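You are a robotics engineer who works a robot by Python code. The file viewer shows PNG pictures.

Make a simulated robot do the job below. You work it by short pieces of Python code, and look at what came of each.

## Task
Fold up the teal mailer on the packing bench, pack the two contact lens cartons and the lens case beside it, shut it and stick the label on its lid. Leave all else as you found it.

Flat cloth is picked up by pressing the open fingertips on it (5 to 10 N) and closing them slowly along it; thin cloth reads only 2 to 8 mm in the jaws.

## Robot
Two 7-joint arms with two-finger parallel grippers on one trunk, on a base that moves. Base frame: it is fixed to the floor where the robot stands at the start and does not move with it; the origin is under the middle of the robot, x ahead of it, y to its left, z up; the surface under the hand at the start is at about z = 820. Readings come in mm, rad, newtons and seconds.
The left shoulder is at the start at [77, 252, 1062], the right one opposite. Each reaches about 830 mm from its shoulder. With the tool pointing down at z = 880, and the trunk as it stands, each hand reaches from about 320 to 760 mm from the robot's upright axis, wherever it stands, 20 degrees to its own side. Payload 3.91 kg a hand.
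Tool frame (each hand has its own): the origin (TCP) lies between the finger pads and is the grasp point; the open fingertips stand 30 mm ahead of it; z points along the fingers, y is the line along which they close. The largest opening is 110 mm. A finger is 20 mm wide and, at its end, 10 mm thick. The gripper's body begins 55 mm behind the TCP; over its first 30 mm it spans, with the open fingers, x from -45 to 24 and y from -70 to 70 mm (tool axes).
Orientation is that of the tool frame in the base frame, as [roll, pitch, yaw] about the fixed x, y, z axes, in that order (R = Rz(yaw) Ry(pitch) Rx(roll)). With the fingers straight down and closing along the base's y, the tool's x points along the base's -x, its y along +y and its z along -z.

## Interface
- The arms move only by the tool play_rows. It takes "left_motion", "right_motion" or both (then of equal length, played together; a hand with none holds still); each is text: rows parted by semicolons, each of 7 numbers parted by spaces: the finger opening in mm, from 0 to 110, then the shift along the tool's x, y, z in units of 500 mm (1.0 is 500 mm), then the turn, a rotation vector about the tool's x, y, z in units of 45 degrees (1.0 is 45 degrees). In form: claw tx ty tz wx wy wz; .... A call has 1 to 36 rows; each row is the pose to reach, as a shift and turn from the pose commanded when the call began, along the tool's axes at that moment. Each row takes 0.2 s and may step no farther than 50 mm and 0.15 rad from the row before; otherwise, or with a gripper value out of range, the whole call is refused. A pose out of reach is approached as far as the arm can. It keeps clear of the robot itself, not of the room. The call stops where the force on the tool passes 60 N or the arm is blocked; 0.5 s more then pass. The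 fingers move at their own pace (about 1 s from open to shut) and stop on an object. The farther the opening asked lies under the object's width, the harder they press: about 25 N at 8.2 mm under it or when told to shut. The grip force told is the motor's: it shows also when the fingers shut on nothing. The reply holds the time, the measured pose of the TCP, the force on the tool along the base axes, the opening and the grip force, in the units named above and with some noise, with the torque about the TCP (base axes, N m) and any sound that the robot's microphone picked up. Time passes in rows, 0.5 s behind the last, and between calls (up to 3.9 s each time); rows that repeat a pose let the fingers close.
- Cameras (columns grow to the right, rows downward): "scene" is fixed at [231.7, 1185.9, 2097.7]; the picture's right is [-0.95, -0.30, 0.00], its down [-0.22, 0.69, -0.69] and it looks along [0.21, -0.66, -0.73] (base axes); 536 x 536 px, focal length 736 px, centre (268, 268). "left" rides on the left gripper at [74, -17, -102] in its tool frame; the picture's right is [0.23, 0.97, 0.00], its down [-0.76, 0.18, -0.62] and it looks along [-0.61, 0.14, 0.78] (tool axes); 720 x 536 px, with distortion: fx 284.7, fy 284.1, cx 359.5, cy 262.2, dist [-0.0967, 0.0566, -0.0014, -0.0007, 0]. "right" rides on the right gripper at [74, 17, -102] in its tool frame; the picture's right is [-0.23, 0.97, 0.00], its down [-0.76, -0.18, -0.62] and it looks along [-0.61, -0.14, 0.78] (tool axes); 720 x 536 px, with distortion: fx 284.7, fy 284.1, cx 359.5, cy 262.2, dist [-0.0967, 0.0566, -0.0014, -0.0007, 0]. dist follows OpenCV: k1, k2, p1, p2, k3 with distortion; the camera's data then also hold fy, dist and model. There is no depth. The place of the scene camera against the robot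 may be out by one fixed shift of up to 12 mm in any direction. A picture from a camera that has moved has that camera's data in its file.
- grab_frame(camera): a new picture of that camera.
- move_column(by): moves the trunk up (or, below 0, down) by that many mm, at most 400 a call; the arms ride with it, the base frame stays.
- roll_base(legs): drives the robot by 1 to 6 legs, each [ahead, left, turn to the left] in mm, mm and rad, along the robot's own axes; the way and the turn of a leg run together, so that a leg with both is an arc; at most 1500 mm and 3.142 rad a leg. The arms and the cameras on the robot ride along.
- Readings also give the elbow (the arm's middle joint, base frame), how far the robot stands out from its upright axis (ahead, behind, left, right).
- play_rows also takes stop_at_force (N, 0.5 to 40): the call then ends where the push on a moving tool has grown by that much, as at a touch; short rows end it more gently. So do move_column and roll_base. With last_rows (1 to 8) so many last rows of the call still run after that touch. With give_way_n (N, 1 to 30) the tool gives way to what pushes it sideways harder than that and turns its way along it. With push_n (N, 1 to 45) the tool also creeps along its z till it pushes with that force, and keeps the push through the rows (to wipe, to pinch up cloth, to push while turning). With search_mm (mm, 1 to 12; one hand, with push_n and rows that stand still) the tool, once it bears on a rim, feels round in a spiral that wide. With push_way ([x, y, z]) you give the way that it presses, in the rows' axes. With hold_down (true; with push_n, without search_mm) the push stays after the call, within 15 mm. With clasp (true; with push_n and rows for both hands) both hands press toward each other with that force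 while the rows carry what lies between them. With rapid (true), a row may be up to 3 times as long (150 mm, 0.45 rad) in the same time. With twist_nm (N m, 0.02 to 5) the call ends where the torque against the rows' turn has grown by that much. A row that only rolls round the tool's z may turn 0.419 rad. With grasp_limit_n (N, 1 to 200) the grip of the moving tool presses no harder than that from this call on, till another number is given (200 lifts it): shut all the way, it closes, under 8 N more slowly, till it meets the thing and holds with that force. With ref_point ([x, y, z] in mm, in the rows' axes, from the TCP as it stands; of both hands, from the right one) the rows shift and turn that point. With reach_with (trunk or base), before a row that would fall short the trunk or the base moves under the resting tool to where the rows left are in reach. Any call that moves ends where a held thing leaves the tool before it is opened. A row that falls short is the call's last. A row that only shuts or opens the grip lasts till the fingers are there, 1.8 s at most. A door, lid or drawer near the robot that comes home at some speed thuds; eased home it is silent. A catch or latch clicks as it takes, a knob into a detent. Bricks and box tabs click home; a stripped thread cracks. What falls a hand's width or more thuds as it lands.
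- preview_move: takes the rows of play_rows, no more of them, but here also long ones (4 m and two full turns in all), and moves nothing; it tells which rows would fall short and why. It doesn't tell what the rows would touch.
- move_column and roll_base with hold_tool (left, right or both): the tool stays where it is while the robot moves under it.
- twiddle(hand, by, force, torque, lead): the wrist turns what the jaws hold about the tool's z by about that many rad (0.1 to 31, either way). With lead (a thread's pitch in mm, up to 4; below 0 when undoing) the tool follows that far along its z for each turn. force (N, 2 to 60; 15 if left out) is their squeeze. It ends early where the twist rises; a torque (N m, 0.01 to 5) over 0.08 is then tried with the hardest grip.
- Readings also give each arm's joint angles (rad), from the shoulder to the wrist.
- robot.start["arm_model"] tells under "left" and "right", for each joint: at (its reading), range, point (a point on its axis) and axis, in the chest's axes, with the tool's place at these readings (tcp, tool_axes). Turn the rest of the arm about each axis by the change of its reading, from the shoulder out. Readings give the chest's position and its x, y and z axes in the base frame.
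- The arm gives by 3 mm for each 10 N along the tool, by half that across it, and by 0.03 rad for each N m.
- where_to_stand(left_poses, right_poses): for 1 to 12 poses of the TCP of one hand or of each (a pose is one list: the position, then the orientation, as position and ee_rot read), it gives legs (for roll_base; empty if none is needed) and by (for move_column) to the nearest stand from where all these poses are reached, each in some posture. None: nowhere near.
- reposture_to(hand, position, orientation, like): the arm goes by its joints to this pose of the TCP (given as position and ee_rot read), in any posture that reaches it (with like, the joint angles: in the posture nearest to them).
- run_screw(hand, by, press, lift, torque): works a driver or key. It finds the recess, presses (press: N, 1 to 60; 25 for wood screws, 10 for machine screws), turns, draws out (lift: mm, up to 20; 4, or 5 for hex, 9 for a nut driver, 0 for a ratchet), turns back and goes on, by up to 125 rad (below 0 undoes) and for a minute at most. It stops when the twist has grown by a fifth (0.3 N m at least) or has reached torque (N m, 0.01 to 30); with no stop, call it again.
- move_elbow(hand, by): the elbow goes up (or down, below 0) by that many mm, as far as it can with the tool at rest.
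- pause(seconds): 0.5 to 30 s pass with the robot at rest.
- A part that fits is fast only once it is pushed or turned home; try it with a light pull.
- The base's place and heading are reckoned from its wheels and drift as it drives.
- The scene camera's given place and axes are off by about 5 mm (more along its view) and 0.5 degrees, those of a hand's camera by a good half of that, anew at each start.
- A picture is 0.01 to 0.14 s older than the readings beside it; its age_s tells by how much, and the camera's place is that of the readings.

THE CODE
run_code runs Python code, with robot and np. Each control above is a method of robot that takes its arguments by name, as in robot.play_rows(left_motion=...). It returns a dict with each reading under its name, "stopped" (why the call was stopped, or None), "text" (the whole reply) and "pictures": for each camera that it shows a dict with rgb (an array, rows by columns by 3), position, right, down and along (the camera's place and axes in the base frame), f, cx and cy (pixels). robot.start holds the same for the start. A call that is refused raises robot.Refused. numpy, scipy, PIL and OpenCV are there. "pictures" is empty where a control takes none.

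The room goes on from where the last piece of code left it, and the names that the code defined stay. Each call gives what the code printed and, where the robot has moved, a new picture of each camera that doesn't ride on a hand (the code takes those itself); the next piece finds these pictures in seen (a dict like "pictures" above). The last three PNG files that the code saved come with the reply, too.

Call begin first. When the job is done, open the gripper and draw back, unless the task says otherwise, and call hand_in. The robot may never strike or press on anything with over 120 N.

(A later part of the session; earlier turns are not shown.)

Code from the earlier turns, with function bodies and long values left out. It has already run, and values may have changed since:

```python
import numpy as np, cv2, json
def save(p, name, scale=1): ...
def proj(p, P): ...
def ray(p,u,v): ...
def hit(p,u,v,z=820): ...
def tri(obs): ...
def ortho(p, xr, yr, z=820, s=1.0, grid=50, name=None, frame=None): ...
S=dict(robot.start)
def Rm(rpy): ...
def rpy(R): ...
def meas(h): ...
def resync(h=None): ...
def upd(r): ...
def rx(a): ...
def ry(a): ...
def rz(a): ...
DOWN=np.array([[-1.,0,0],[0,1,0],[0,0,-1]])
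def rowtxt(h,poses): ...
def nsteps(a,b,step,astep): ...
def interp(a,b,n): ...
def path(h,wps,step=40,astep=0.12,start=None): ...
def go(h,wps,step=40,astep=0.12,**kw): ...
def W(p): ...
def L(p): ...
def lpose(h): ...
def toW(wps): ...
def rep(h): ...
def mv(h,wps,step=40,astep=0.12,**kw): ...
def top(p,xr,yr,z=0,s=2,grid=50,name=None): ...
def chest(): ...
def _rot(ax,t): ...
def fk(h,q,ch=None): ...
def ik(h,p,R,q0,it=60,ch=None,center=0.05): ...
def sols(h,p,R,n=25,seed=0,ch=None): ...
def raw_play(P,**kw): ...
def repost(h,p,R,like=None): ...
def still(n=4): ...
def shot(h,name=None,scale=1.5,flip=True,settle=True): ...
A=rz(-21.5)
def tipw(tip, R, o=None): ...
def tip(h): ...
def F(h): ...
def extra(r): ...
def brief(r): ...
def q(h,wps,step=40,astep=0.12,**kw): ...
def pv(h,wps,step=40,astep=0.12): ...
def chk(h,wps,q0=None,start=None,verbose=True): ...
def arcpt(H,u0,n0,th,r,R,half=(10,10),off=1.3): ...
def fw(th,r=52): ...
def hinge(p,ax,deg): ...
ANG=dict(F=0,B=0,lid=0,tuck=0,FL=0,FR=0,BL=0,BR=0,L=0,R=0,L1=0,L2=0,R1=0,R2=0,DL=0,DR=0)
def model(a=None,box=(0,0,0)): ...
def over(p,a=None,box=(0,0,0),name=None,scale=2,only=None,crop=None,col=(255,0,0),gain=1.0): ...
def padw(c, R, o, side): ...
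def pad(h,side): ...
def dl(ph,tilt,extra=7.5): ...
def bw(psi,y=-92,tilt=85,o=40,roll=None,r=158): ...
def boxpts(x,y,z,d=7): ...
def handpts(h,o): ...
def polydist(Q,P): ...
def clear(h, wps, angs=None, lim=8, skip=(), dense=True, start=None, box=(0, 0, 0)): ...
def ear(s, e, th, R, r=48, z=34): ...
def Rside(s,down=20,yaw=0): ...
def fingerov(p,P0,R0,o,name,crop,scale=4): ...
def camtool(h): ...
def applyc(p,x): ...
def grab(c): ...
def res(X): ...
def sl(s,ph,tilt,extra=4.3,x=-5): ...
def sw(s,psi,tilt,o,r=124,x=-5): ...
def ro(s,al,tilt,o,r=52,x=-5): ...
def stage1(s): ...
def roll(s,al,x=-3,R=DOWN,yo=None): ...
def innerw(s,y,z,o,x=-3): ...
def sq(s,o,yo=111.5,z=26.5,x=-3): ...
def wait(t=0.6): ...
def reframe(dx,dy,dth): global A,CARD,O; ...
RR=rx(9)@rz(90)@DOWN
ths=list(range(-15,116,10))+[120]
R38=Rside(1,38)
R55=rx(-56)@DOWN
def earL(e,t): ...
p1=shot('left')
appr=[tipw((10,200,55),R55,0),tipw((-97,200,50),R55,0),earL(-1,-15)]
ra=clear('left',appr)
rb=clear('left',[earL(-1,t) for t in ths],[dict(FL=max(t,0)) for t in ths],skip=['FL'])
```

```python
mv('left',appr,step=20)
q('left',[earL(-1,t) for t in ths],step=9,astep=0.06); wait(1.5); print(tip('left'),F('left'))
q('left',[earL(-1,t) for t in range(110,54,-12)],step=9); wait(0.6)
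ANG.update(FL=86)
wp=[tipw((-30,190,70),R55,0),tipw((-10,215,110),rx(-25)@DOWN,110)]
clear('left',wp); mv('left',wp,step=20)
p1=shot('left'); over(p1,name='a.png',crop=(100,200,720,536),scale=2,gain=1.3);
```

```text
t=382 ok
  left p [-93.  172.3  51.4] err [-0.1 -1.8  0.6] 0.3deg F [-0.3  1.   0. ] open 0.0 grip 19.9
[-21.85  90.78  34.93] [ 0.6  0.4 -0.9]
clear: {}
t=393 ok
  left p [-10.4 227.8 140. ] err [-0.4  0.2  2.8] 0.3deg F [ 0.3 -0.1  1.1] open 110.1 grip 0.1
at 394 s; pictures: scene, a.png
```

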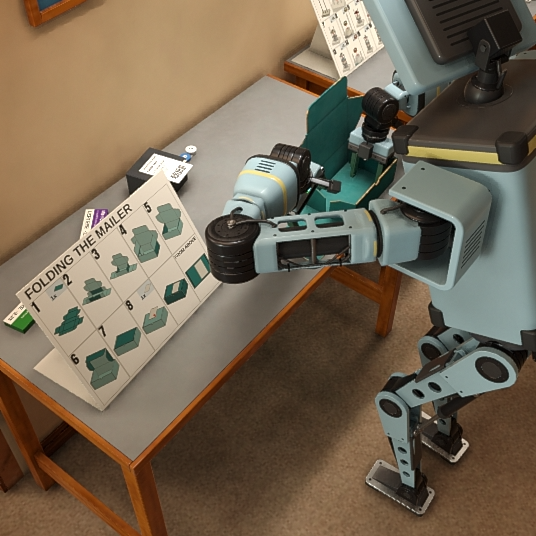

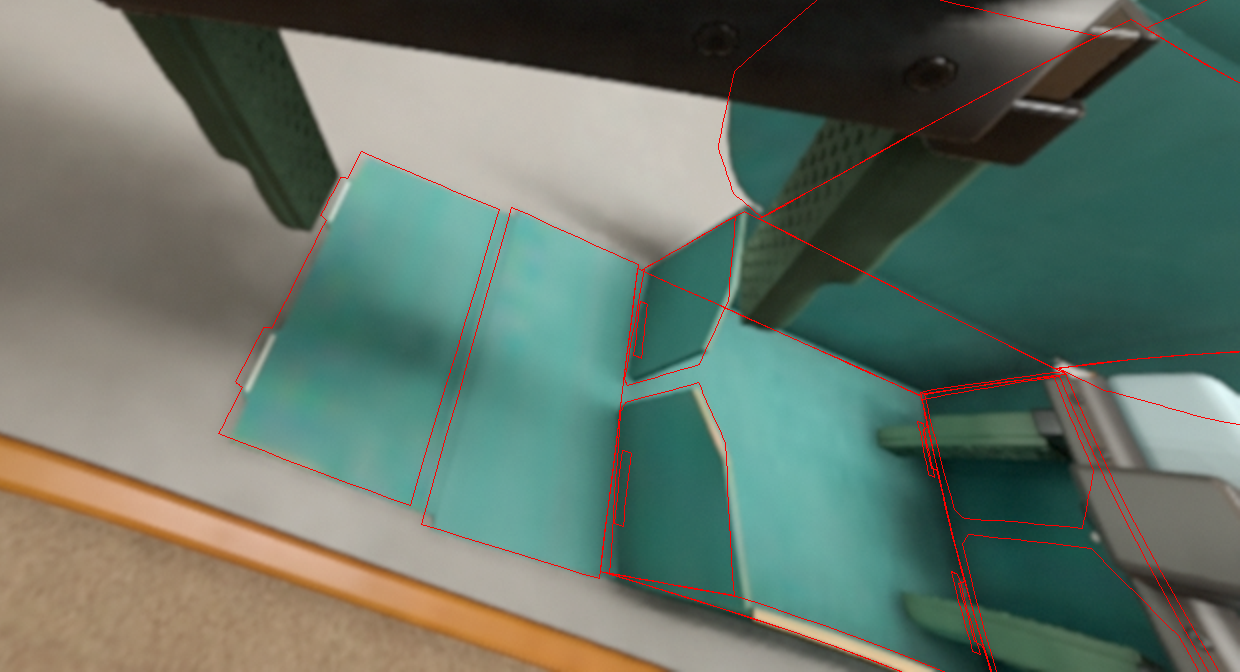

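```python
reframe(0,-3,0); ANG.update(F=88,B=88)
R4L=rx(-4)@DOWN
mv('left',[padw((-3,277,25),R4L,110,1),padw((-3,275,4),R4L,110,1)],step=20)
q('left',[padw((-3,270,-0.8),R4L,110,1)],step=1.5); wait(); print(pad('left',1),F('left'))
for y in [266,264,262.5,261,259.5,258,256.5]:
    q('left',[padw((-3,y,-0.8),R4L,110,1)],step=1); wait(0.8); print(y,pad('left',1),F('left'))
    if F('left')[1]>3.2: break
ex_=264-y
p1=shot('left'); over(p1,name='a.png',crop=(100,200,570,500),scale=2);
```

```text
t=395 ok
  left p [ -4.2 222.6  38.6] err [-1.2  0.4  0.8] 0.2deg F [-0.1 -1.3  0.6] open 110.1 grip 0.0
[ -3.57 270.23   0.55] [-0.36  1.46  1.9 ]
266 [ -3.68 265.51   0.75] [-0.29  2.53  0.  ]
264 [ -3.72 265.43   0.82] [-0.67  5.98  0.4 ]
at 401 s; pictures: scene, a.png
```

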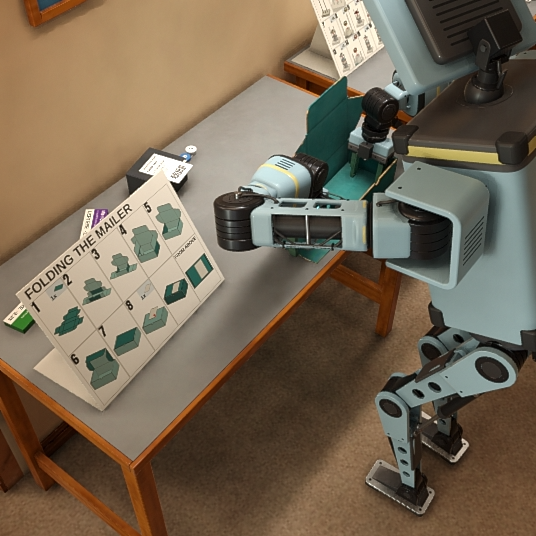

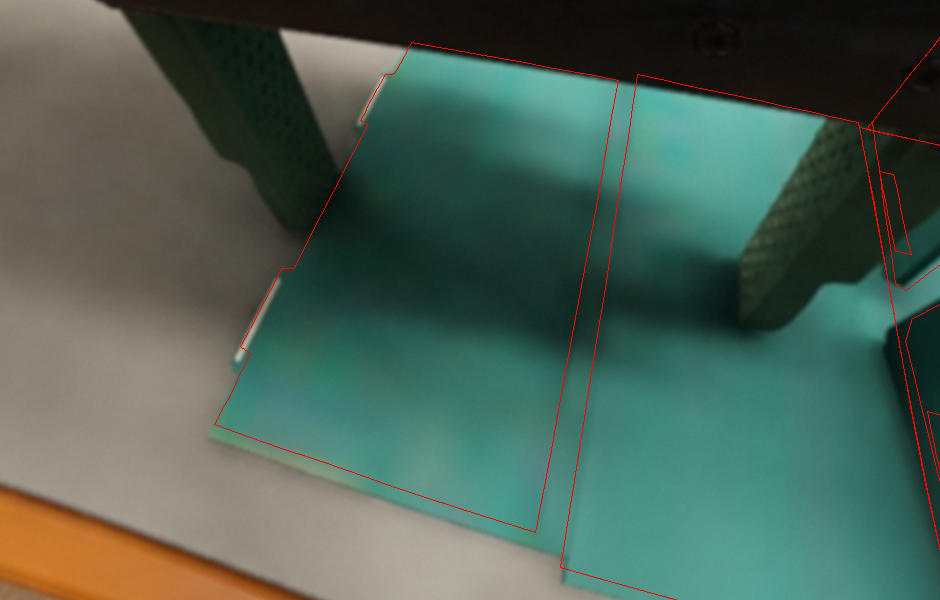

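```python
reframe(-1.5,2.5,0)
e_=2.8
q('left',[sl(1,2,5,e_,-2),sl(1,5,7,e_,-2),sl(1,9,11,e_,-2),sl(1,13,16,e_,-2)],step=2,astep=0.03); wait(); print(pad('left',1),F('left'))
p1=shot('left'); over(p1,name='a.png',crop=(100,200,570,500),scale=1.5);
wp=[sl(1,16,25,e_,-2),sl(1,18,40,e_,-2),sl(1,19,55,e_,-2),padw((-3,228,25),rx(-55)@DOWN,110,1)]
ra=clear('left',wp,skip=['L2','L'])
if F('left')[1]>0.8 and pv('left',wp) and not any(k[1]=='card' for k in ra):
    q('left',wp[:3],step=2,astep=0.05); wait(); print(pad('left',1),F('left'))
    q('left',wp[3:],step=3); wait(); print(pad('left',1),F('left'))
    p1=shot('left'); over(p1,name='b.png',crop=(100,200,620,536),scale=1.6);
```

```text
[ -3.39 262.75  18.35] [-0.45  5.63  1.1 ]
clear: {}
preview: every row is in reach
[ -1.76 257.17  25.81] [-0.6 -0.4  0.2]
[ -3.92 228.01  24.51] [ 0.13 -0.06  0.4 ]
at 415 s; pictures: scene, a.png, b.png
```

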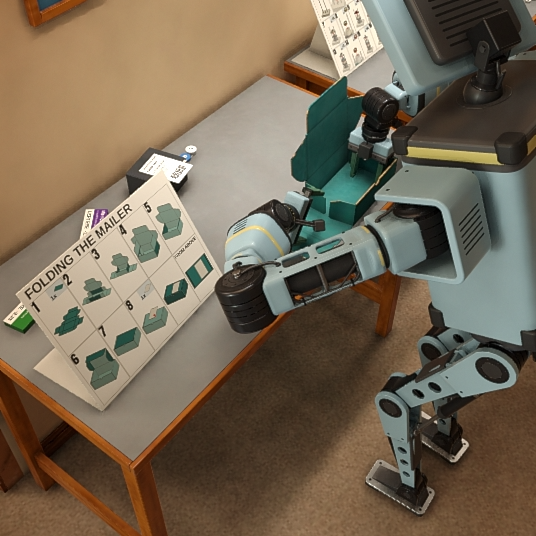

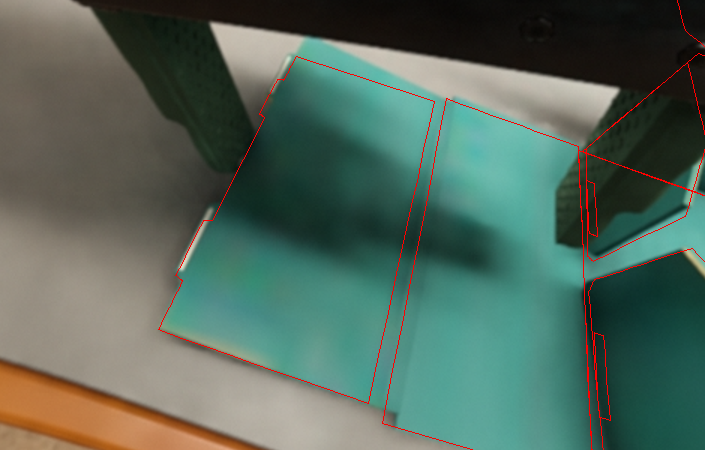

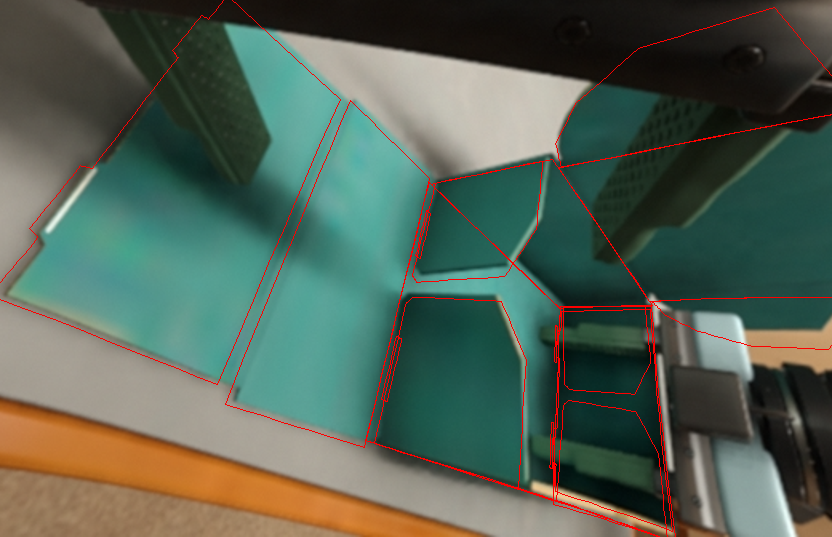

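```python
mv('left',[padw((-3,275,30),rx(-45)@DOWN,110,1),padw((-3,275,15),R4L,110,1),padw((-3,273,4),R4L,110,1)],step=15)
q('left',[padw((-2,268,-1.2),R4L,110,1)],step=1.5); wait(); print(pad('left',1),F('left'))
for y in [265,263.5,262,260.5,259,257.5]:
    q('left',[padw((-2,y,-1.2),R4L,110,1)],step=1); wait(0.8); print(y,pad('left',1),F('left'))
    if F('left')[1]>3.2: break
e_=264-y+0.5
q('left',[sl(1,2,5,e_,-2),sl(1,5,7,e_,-2),sl(1,9,12,e_,-2),sl(1,13,20,e_+1,-2)],step=2,astep=0.03); wait(); print(pad('left',1),F('left'))
q('left',[sl(1,15,30,e_+3,-2),sl(1,16,40,e_+7,-2)],step=2,astep=0.03); wait(); print(pad('left',1),F('left'))
p1=shot('left'); over(p1,name='a.png',crop=(100,200,570,500),scale=1.8);
```

```text
t=417 ok
  left p [ -4.8 219.2  38. ] err [-1.8 -1.1  0.2] 0.1deg F [-0.2  0.2  0.5] open 110.1 grip 0.0
[ -1.99 266.81   1.3 ] [-0.52  1.3   0.8 ]
265 [ -3.61 264.96   0.86] [-1.48  1.    2.7 ]
263.5 [ -3.1  262.87   0.11] [-1.26  3.59  2.9 ]
[ -1.95 262.27  18.66] [-0.3   5.16  1.1 ]
[ -2.91 254.13  22.69] [ 0.64  0.94 -0.7 ]
at 430 s; pictures: scene, a.png
```

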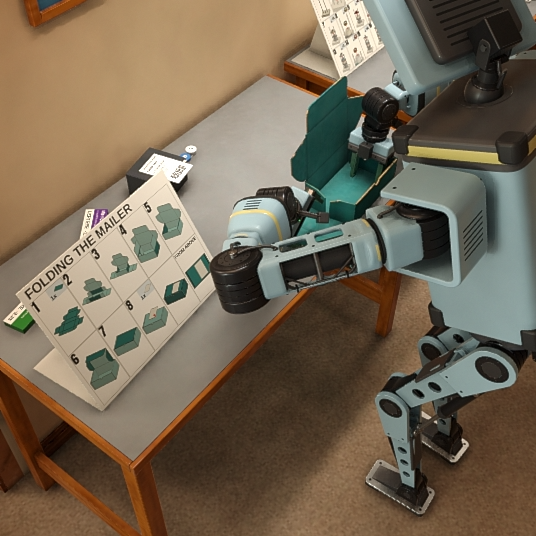

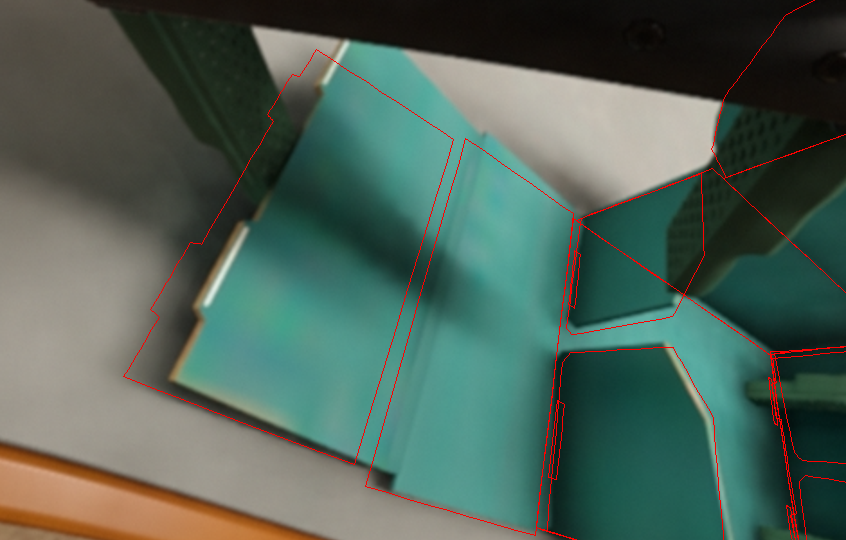

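```python
q('left',[padw((-3,244,23),rx(-50)@DOWN,110,1),padw((-3,228,25),rx(-55)@DOWN,110,1)],step=3,astep=0.04)
w1,w2=stage1(1); w2=w2+[ro(1,78,25,66)]
an=[dict(L=max(p-11,0),L1=8,L2=8) for p in(20,30,40,50,60,70,80,90,98)]+[dict(L=90,L1=a/2,L2=a/2) for a in(30,40,50,60,70,78)]
clear('left',w1+w2,an,skip=['L2']); chk('left',w1+w2); pv('left',w1+w2)
if pv('left',w1):
    q('left',w1[:5],step=7,astep=0.06); wait(); print(pad('left',1),F('left'))
    p1=shot('left'); over(p1,dict(L=53,L1=8,L2=8),name='a.png',crop=(100,200,620,536),scale=1.6,gain=1.3)
    q('left',w1[5:],step=7,astep=0.06); wait(); print(pad('left',1),F('left'))
    p1=shot('left'); over(p1,dict(L=88,L1=12,L2=12),name='b.png',crop=(100,200,620,536),scale=2,gain=1.3)
```

```text
clear: {}
rows 15 maxerr 0.0 margin,joint,row (np.float64(0.34), 4, 2) q [ 1.68  0.29 -1.5   1.88  1.31 -1.21  1.63] elbow [-17.54 427.03 288.33]
preview: every row is in reach
preview: every row is in reach
[ -5.8  170.35 107.97] [ 0.23  0.6  -0.2 ]
[ -4.39  91.28 124.13] [ 0.27  1.45 -0.6 ]
at 441 s; pictures: scene, a.png, b.png
```

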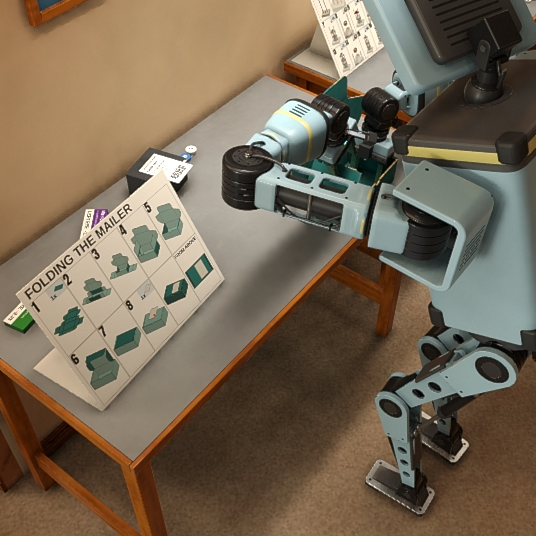

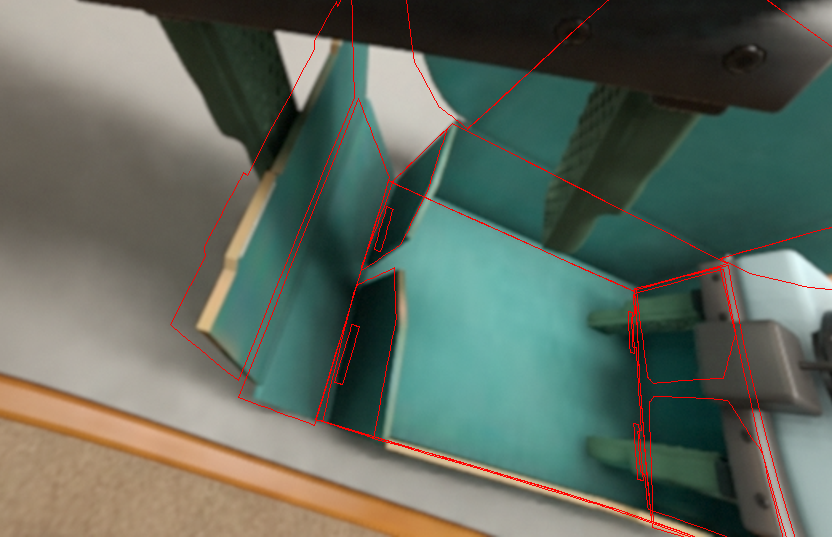

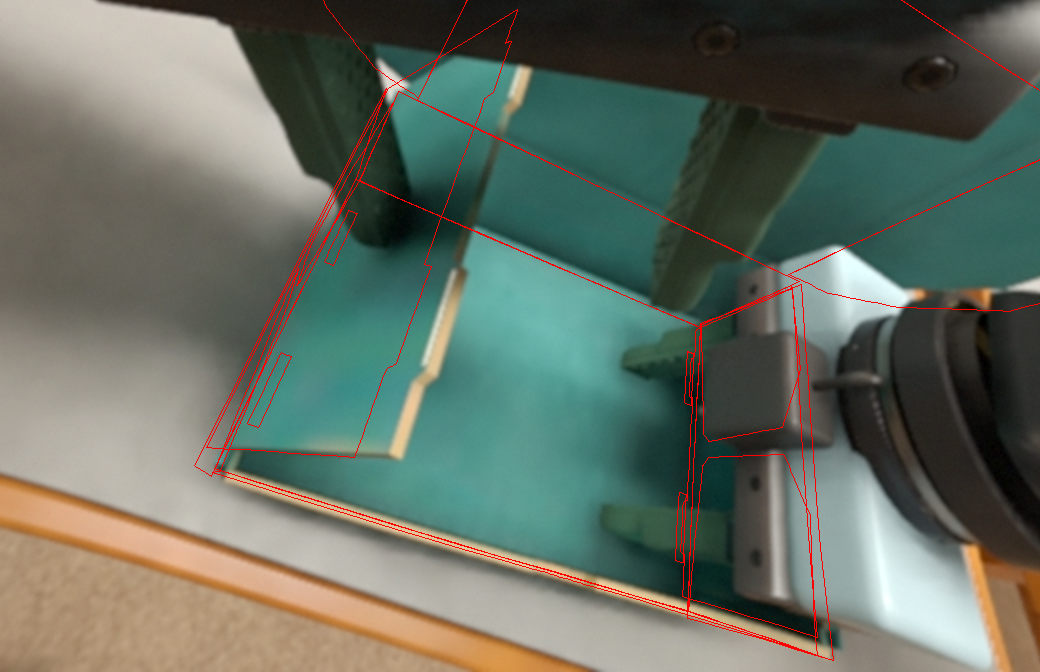

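```python
reframe(0,-2,0)
q('left',[ro(1,a,27,62) for a in (30,40,50,60,70,76)],step=7); wait(1); print(pad('left',1),F('left'))
q('left',[ro(1,a,25,70) for a in (65,50,35)]+[sw(1,90,25,80),sw(1,78,25,90),sw(1,68,25,100)],step=9)
s=1
pre=[padw((-5,185,135),rx(-20)@DOWN,100,1),tipw((-5,185,175),rx(-10)@DOWN,80),innerw(s,155,168,75),innerw(s,145,130,75)]
mid=[innerw(s,135,128,75),innerw(s,110,126,75),innerw(s,85,118,75),innerw(s,65,106,78),roll(s,78),roll(s,90)]
clear('left',pre,dict(L=66,L1=22,L2=22)); chk('left',pre+mid+[roll(s,a) for a in range(100,171,10)])
if pv('left',pre+mid+[roll(s,a) for a in range(100,171,10)]):
    q('left',pre,step=20); p1=shot('left'); over(p1,dict(L=66,L1=22,L2=22),name='a.png',crop=(100,200,620,536),scale=1.6,gain=1.3)
    q('left',mid,step=6); wait(); print(pad('left',-1),F('left'))
    p1=shot('left'); over(p1,dict(L=90,L1=45,L2=45),name='b.png',crop=(100,200,620,536),scale=2,gain=1.3)
```

```text
[-5.04 56.64 93.17] [0.68 1.48 1.1 ]
clear: {}
rows 22 maxerr 0.0 margin,joint,row (np.float64(0.4), 4, 3) q [ 1.75  0.21 -1.73  1.77  1.34 -1.42  1.64] elbow [-11.42 405.45 299.22]
preview: every row is in reach
[-4.   47.54 81.05] [-0.66  0.42  0.6 ]
at 457 s; pictures: scene, a.png, b.png
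```

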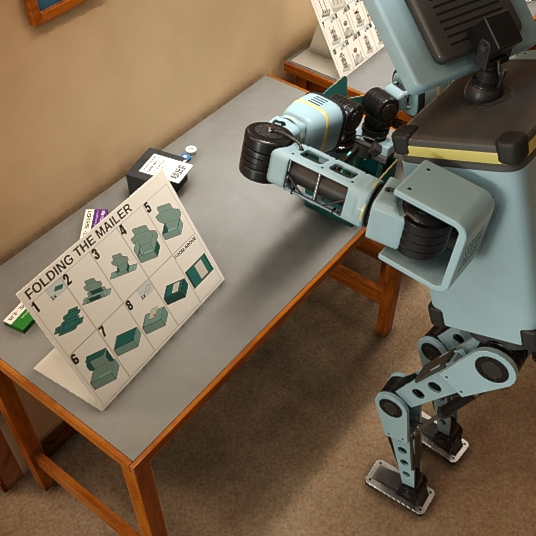

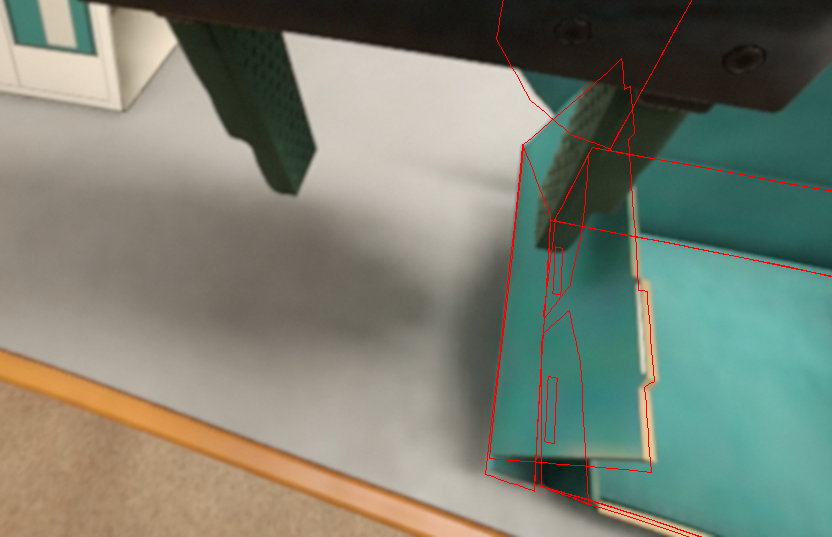

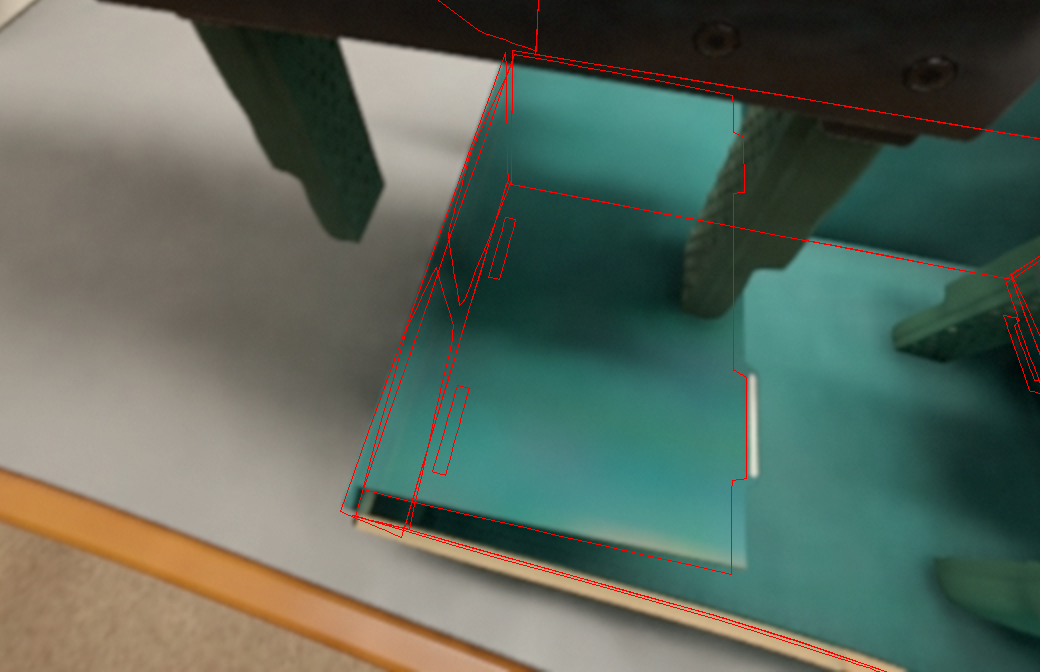

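```python
for grp in [(97,104,111,118),(125,132,139,146),(152,158)]:
    r=q('left',[roll(1,a) for a in grp],step=8); wait(); print(grp[-1],pad('left',-1),pad('left',1),F('left'),S['left_finger_force'])
    if np.linalg.norm(F('left'))>15: break
else:
  for o,z,yo in ((25,29.5,110.5),(20,30.5,110),(15,31.5,109.5),(10,32,108.5),(4,32,107.5)):
    r=q('left',[sq(1,o,yo=yo,z=z)],step=8,grasp_limit_n=25); wait(); print(o,pad('left',-1),pad('left',1),F('left'),S['left_finger_force'],S['left_opening'])
    if np.linalg.norm(F('left'))>20: break
p1=shot('left'); over(p1,dict(L=90,L1=90,L2=90),name='b.png',crop=(100,200,620,536),scale=2,gain=1.5);
```

```text
118 [-3.02 54.18 56.85] [ -3.2  114.08  56.75] [-0.38 -0.44  1.3 ] 0.3
146 [-3.12 70.99 34.73] [ -3.2  112.19  34.67] [0.33 1.58 2.7 ] 2.4
158 [-4.39 82.31 31.18] [ -4.45 112.91  31.22] [-0.7   2.51  4.  ] 3.0
25 [-3.79 85.69 31.87] [ -3.84 111.79  31.93] [ 0.79  3.09 -0.1 ] 3.8 26.1
20 [-3.79 87.42 31.53] [ -3.89 111.02  31.47] [ 1.23  2.39 -0.9 ] 12.7 23.6
15 [-3.65 91.83 31.82] [ -3.71 112.83  31.58] [ 0.71  1.07 -0.1 ] 14.4 21.0
10 [-4.23 93.16 33.35] [ -4.26 112.66  33.06] [-1.03 -1.38  0.2 ] 21.7 19.5
4 [-2.73 95.59 33.53] [ -2.76 111.59  33.28] [ 0.51 -2.57  0.6 ] 24.3 16.0
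at 469 s; pictures: scene, b.png
```

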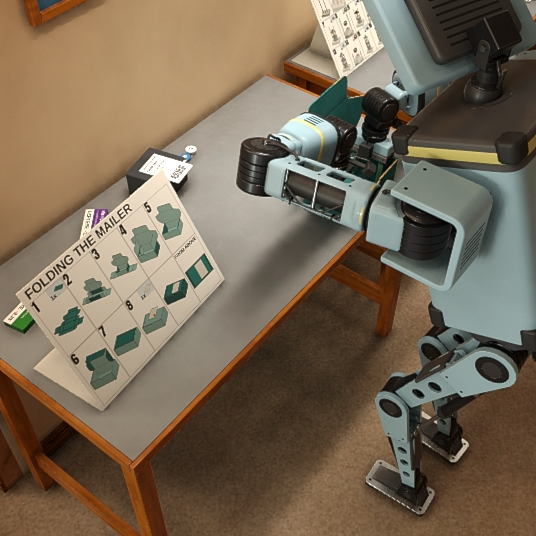

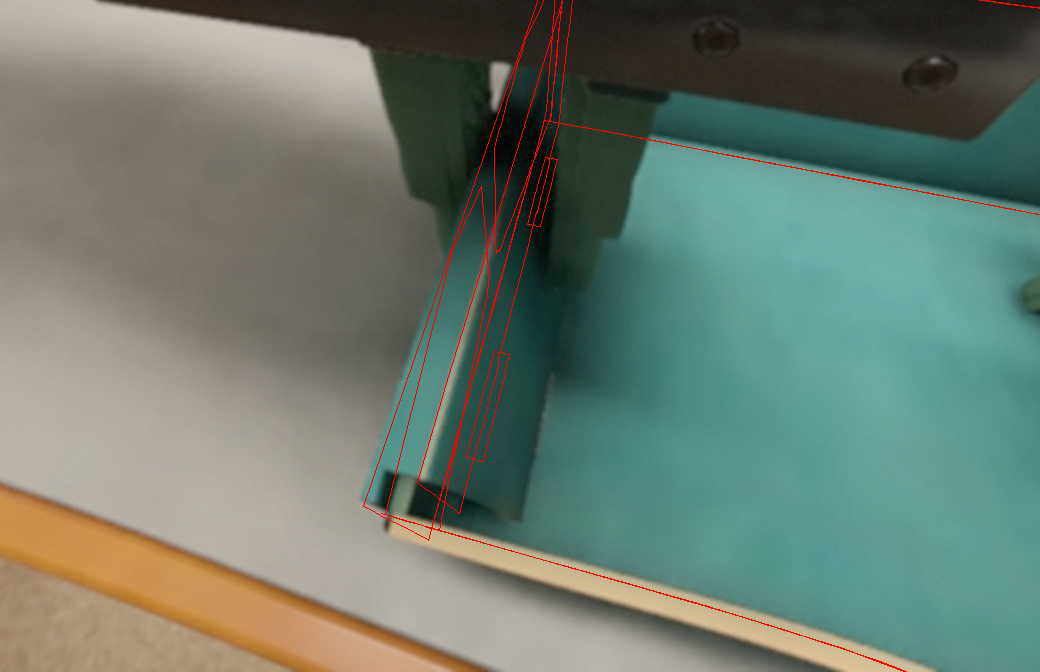

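```python
for z in (34,35.5,37,38.5):
    r=q('left',[sq(1,0.5,yo=106.5,z=z)],step=2); wait(); print(z,pad('left',-1),pad('left',1),F('left'),S['left_finger_force'],S['left_opening'])
    if S['left_opening']<9.6: break
p1=shot('left'); over(p1,dict(L=90,L1=90,L2=90),name='b.png',crop=(200,200,520,536),scale=2,gain=1.5);
```

```text
34 [-4.56 98.53 34.67] [ -4.58 112.03  34.54] [ 0.85 -0.67 -0.1 ] 18.0 13.5
35.5 [ -3.96 100.57  37.54] [ -3.95 113.07  37.46] [ 0.27 -1.81 -1.6 ] 15.4 12.5
37 [ -3.09 102.67  37.47] [ -3.11 110.97  37.53] [-1.33  3.14 -2.1 ] 25.5 8.3
at 474 s; pictures: scene, b.png
```

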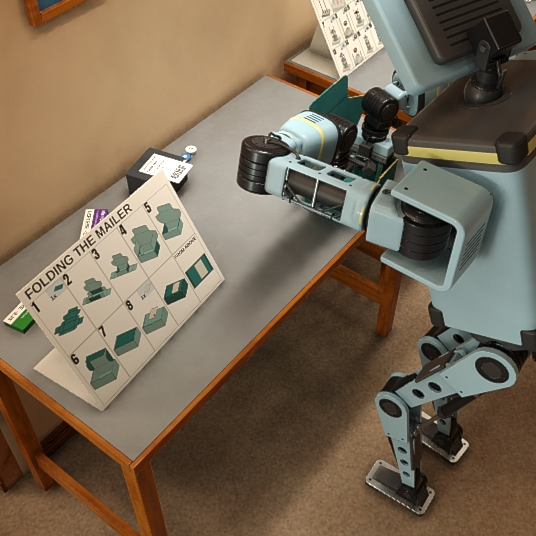

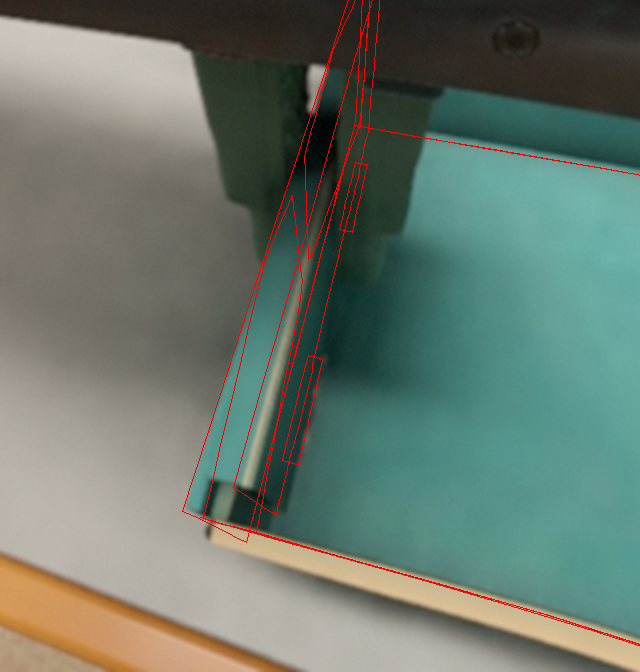

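```python
r=q('left',[sq(1,0.5,yo=106.5,z=32)],step=2); wait(); print(pad('left',-1),F('left'),S['left_finger_force'],S['left_opening'])
r=q('left',[tipw((-3,106.5,34),DOWN,20),tipw((-3,103,34),DOWN,45)],step=3); wait(1); print(F('left'))
q('left',[tipw((-3,100,100),DOWN,60),tipw((-5,110,115),rx(-10)@DOWN,110)],step=15); wait(1)
ANG.update(L=90,L1=90,L2=90,FL=90,BL=90,FR=90,BR=90)
p1=shot('left'); over(p1,name='a.png',crop=(100,200,620,536),scale=2,gain=1.5);
mv('right',[tipw((-7,-60,30),RR,62)],step=8); mv('right',[tipw((-12,-62,125),RR,62)],step=20);  mv('left',[tipw((-30,260,150),rx(-10)@DOWN,110)])
mv('right',[tipw((-5,-20,140),rx(0)@rz(45)@DOWN,110),tipw((0,-10,150),DOWN,110)],step=20)
p1=shot('right'); over(p1,only=['none'],name='b.png',crop=(100,200,620,536),scale=2.6,gain=1.5);
```

```text
[ -2.89 103.24  34.77] [-0.95  5.89  0.4 ] 24.7 8.3
[ 0.63 -0.64 -1.  ]
t=483 ok
  right p [ -8.8 -65.2  60.4] err [-1.8 -0.5  0.8] 0.2deg F [-0.   1.  -0.9] open 61.9 grip 0.0
t=484 ok
  right p [-14.6 -68.1 155.9] err [-2.6 -1.4  1.3] 0.2deg F [-0.1  0.6  0.3] open 61.9 grip 0.1
t=486 ok
  left p [-31.6 266.  182.6] err [-1.6  0.8  3.1] 0.3deg F [ 0.1 -1.  -1. ] open 110.0 grip 0.0
t=490 ok
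  right p [ -3.2 -10.6 179.7] err [-3.2 -0.6 -0.3] 0.2deg F [ 1.3  0.2 -1. ] open 109.3 grip 0.1
at 490 s; pictures: scene, a.png, b.png
```

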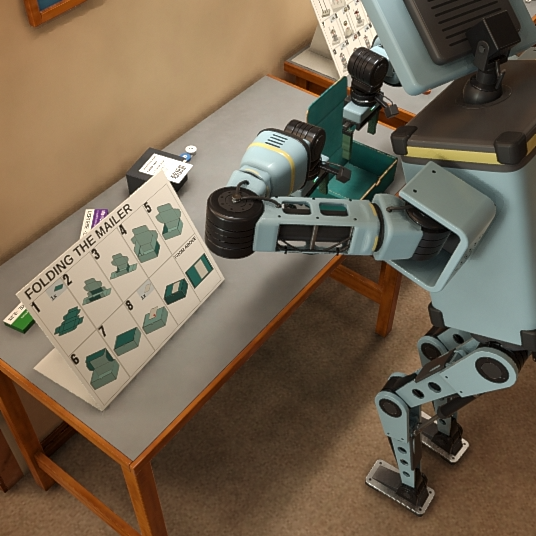

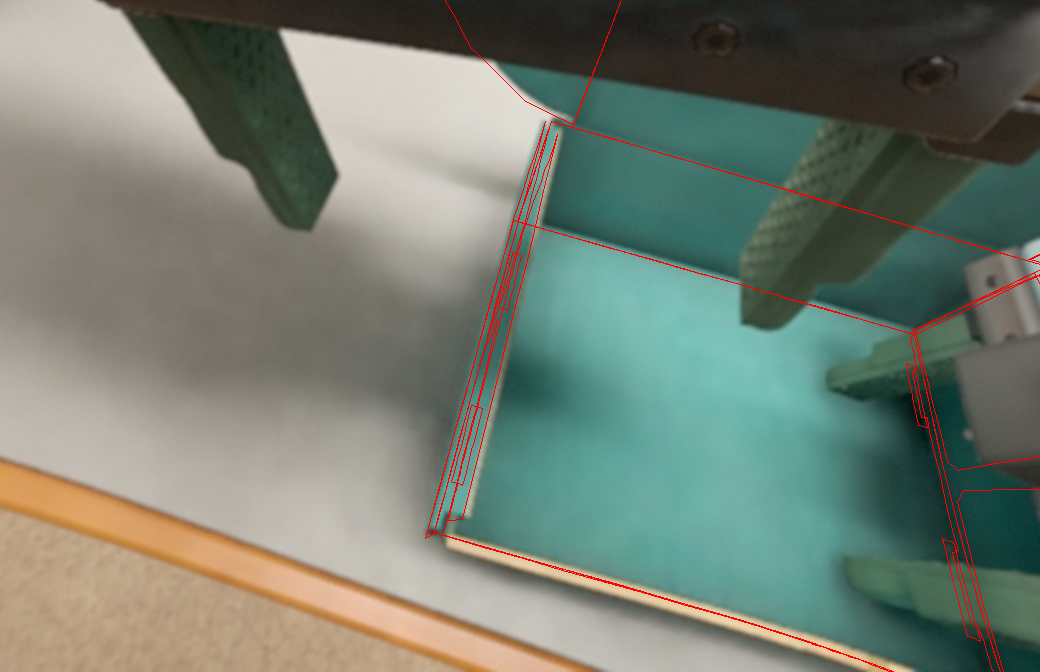

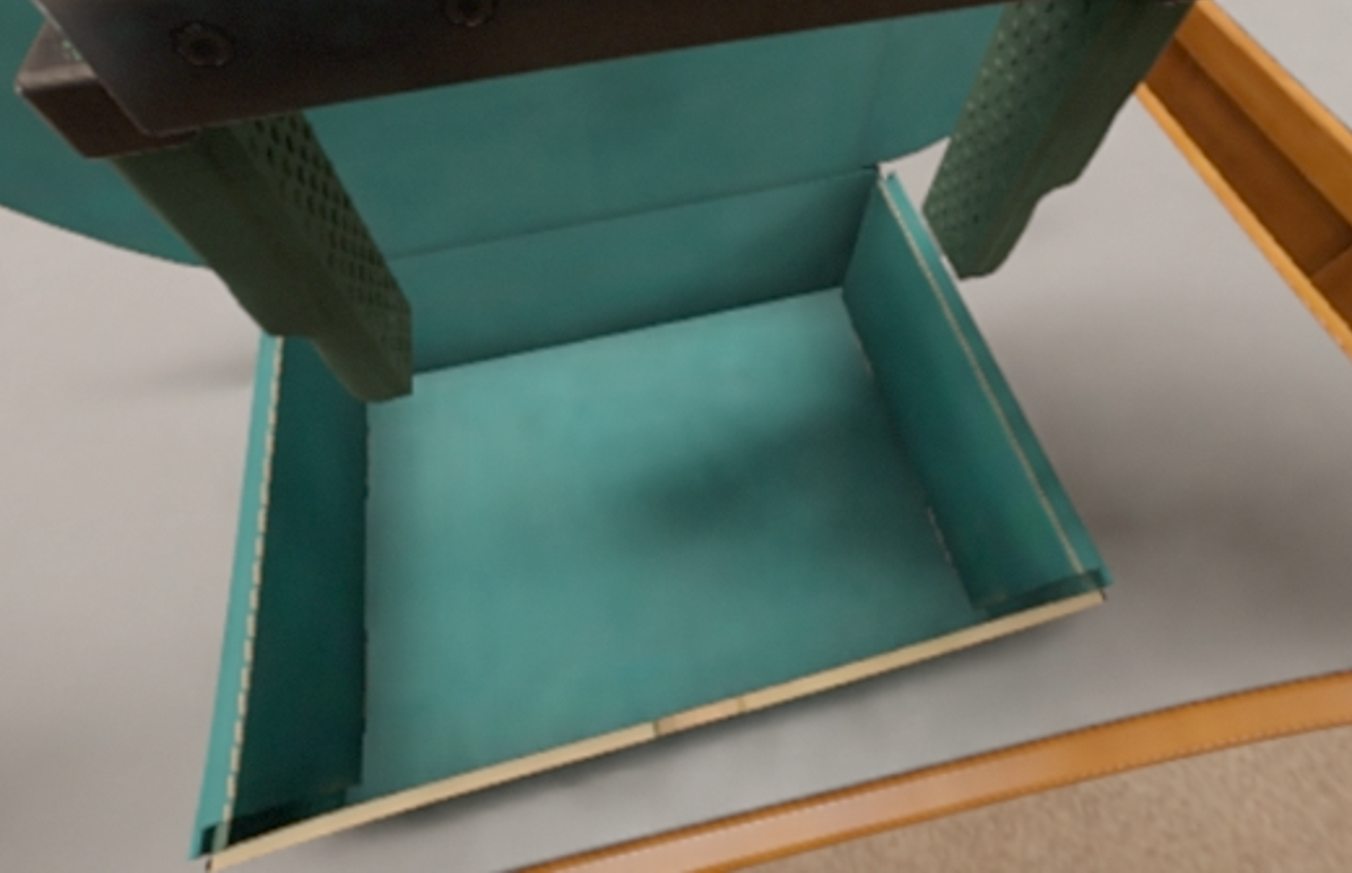

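```python
def sideview(p,s,name=None):
    # rectify onto plane of the inner wall face
    fr=(W([0,s*101,0]),A@np.array([[0,-s,0],[0,0,-s],[1,0,0.]]))
    return ortho(p,(-14,30),(-72,72),z=0,s=9,grid=0,frame=fr,name=name)
def avgshot(h,n=4):
    P=[shot(h,settle=True) for i in range(n)]; p=P[-1]; p['rgb']=np.mean([x['rgb'] for x in P],0).astype(np.uint8); return p
Ra=rx(25)@rz(90)@DOWN
wp=[tipw((-10,10,120),rz(45)@DOWN,110),tipw((-8,40,85),Ra,110)]
clear('right',wp)
if pv('right',wp):
    mv('right',wp,step=20); pA=avgshot('right'); over(pA,only=['none'],name='a.png',crop=(200,220,520,420),scale=4,gain=1.8)
```

```text
clear: {'finger-F': (4.9, 1)}
preview: every row is in reach
t=493 ok
  right p [ -9.4  27.7 111.4] err [-1.4  0.4 -0.8] 0.2deg F [ 0.7 -0.3  0.7] open 109.3 grip 0.1
at 495 s; pictures: scene, a.png
```

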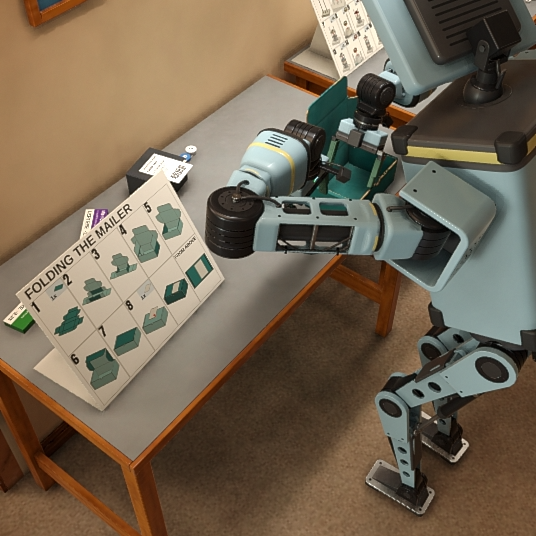

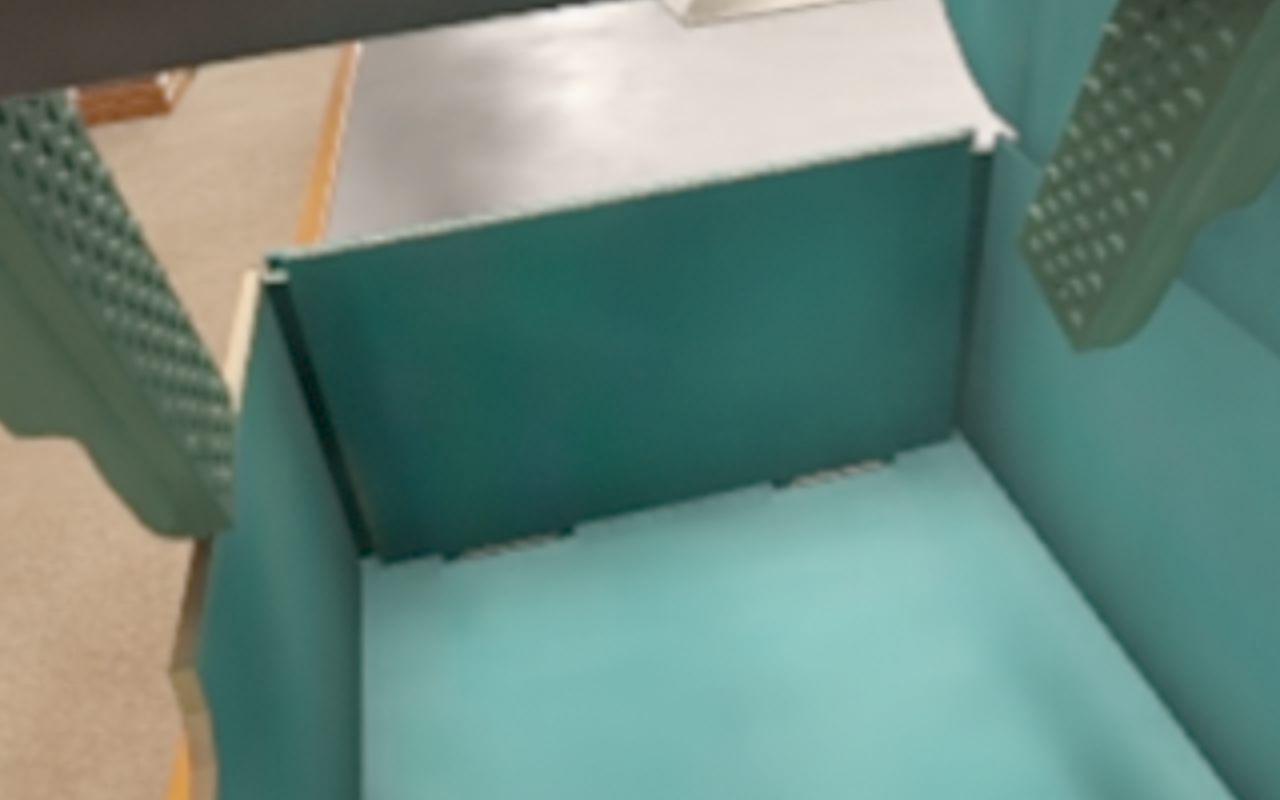

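```python
_upd=upd
def upd(r):
    _upd(r)
    for l in r.get('text','').split('\n'):
        if 'heard' in l: print('  SOUND t=%s'%r.get('time'),l)
# closer to left wall
wp=[tipw((-4,62,50),rx(25)@rz(90)@DOWN,84)]
clear('right',wp); mv('right',wp,step=15); pA=avgshot('right'); over(pA,only=['none'],name='a.png',crop=(240,290,480,400),scale=5.5,gain=1.8)
Rb=rx(-25)@rz(-90)@DOWN
wp=[tipw((-10,20,125),rx(10)@rz(90)@DOWN,84),tipw((-15,0,135),DOWN,84),tipw((-10,-30,125),rx(-10)@rz(-90)@DOWN,84),tipw((-4,-62,50),Rb,84)]
clear('right',wp); chk('right',wp); pv('right',wp)
```

```text
clear: {'finger-F': (7.9, 0), 'body-lid': (6.5, 0)}
t=497 ok
  right p [-7.3 48.4 76.5] err [-3.3 -0.9 -0.7] 0.3deg F [-0.6 -0.4 -0.1] open 83.6 grip 0.1
clear: {'body-lid': (6.5, 3)}
rows 28 maxerr 9.7 margin,joint,row (np.float64(0.01), 7, 27) q [ 1.84  0.47 -1.82  1.95  1.33 -1.76  2.99] elbow [ -62.13 -261.72  328.65]
preview: every row is in reach
at 499 s; pictures: scene, a.png
```

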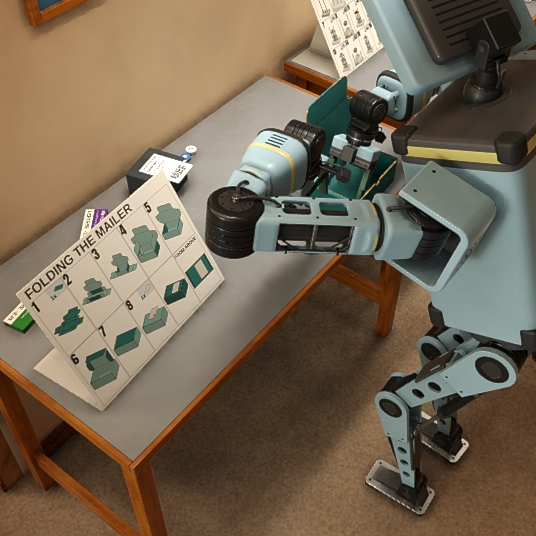

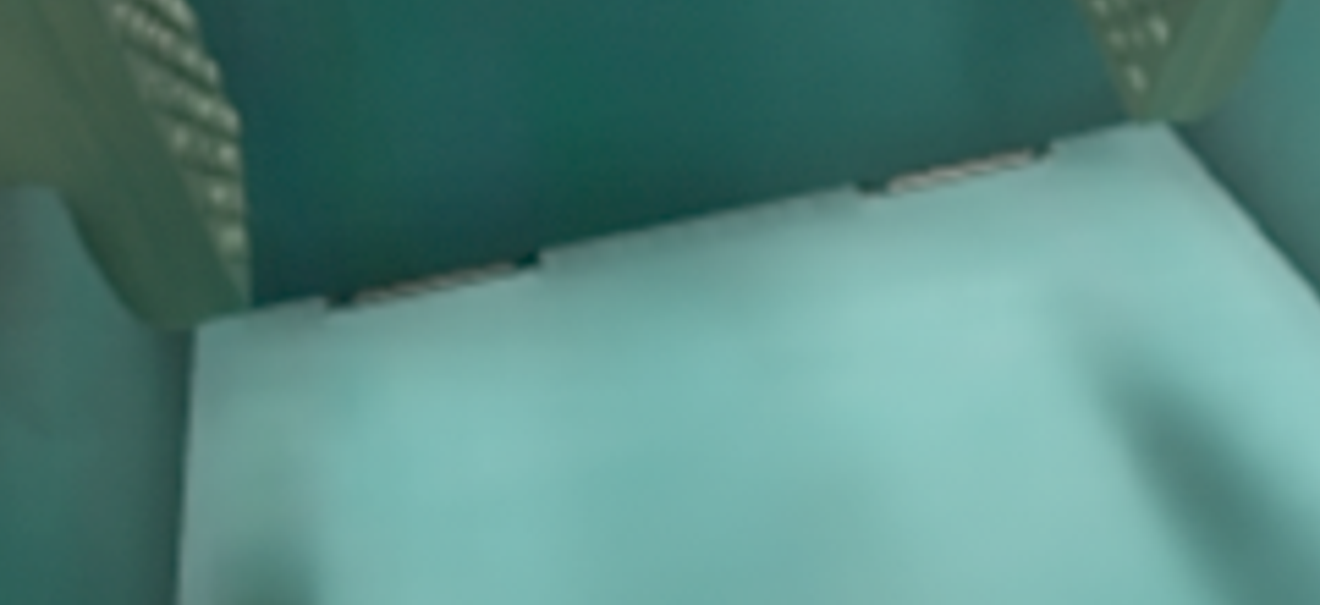

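```python
Rb=rx(-22)@rz(-70)@DOWN
wp=[tipw((-12,20,125),rx(10)@rz(90)@DOWN,84),tipw((-18,0,135),DOWN,84),tipw((-14,-30,125),rx(-10)@rz(-70)@DOWN,70),tipw((-8,-62,55),Rb,70)]
r_=clear('right',wp); chk('right',wp)
if pv('right',wp) and min([v[0] for v in r_.values()]+[9])>4:
    mv('right',wp,step=20); pB=avgshot('right'); over(pB,only=['none'],name='a.png',crop=(240,290,480,420),scale=5.5,gain=1.8)
```

```text
clear: {'body-lid': (7.1, 3)}
rows 26 maxerr 0.0 margin,joint,row (np.float64(0.29), 7, 25) q [ 1.93  0.48 -1.91  2.    1.39 -1.65  2.71] elbow [ -62.53 -267.52  356.22]
preview: every row is in reach
t=506 ok
  right p [-11.3 -50.9  82.1] err [-3.3 -0.2 -0.7] 0.3deg F [-0.4 -0.9  0. ] open 69.6 grip 0.0
at 508 s; pictures: scene, a.png
```

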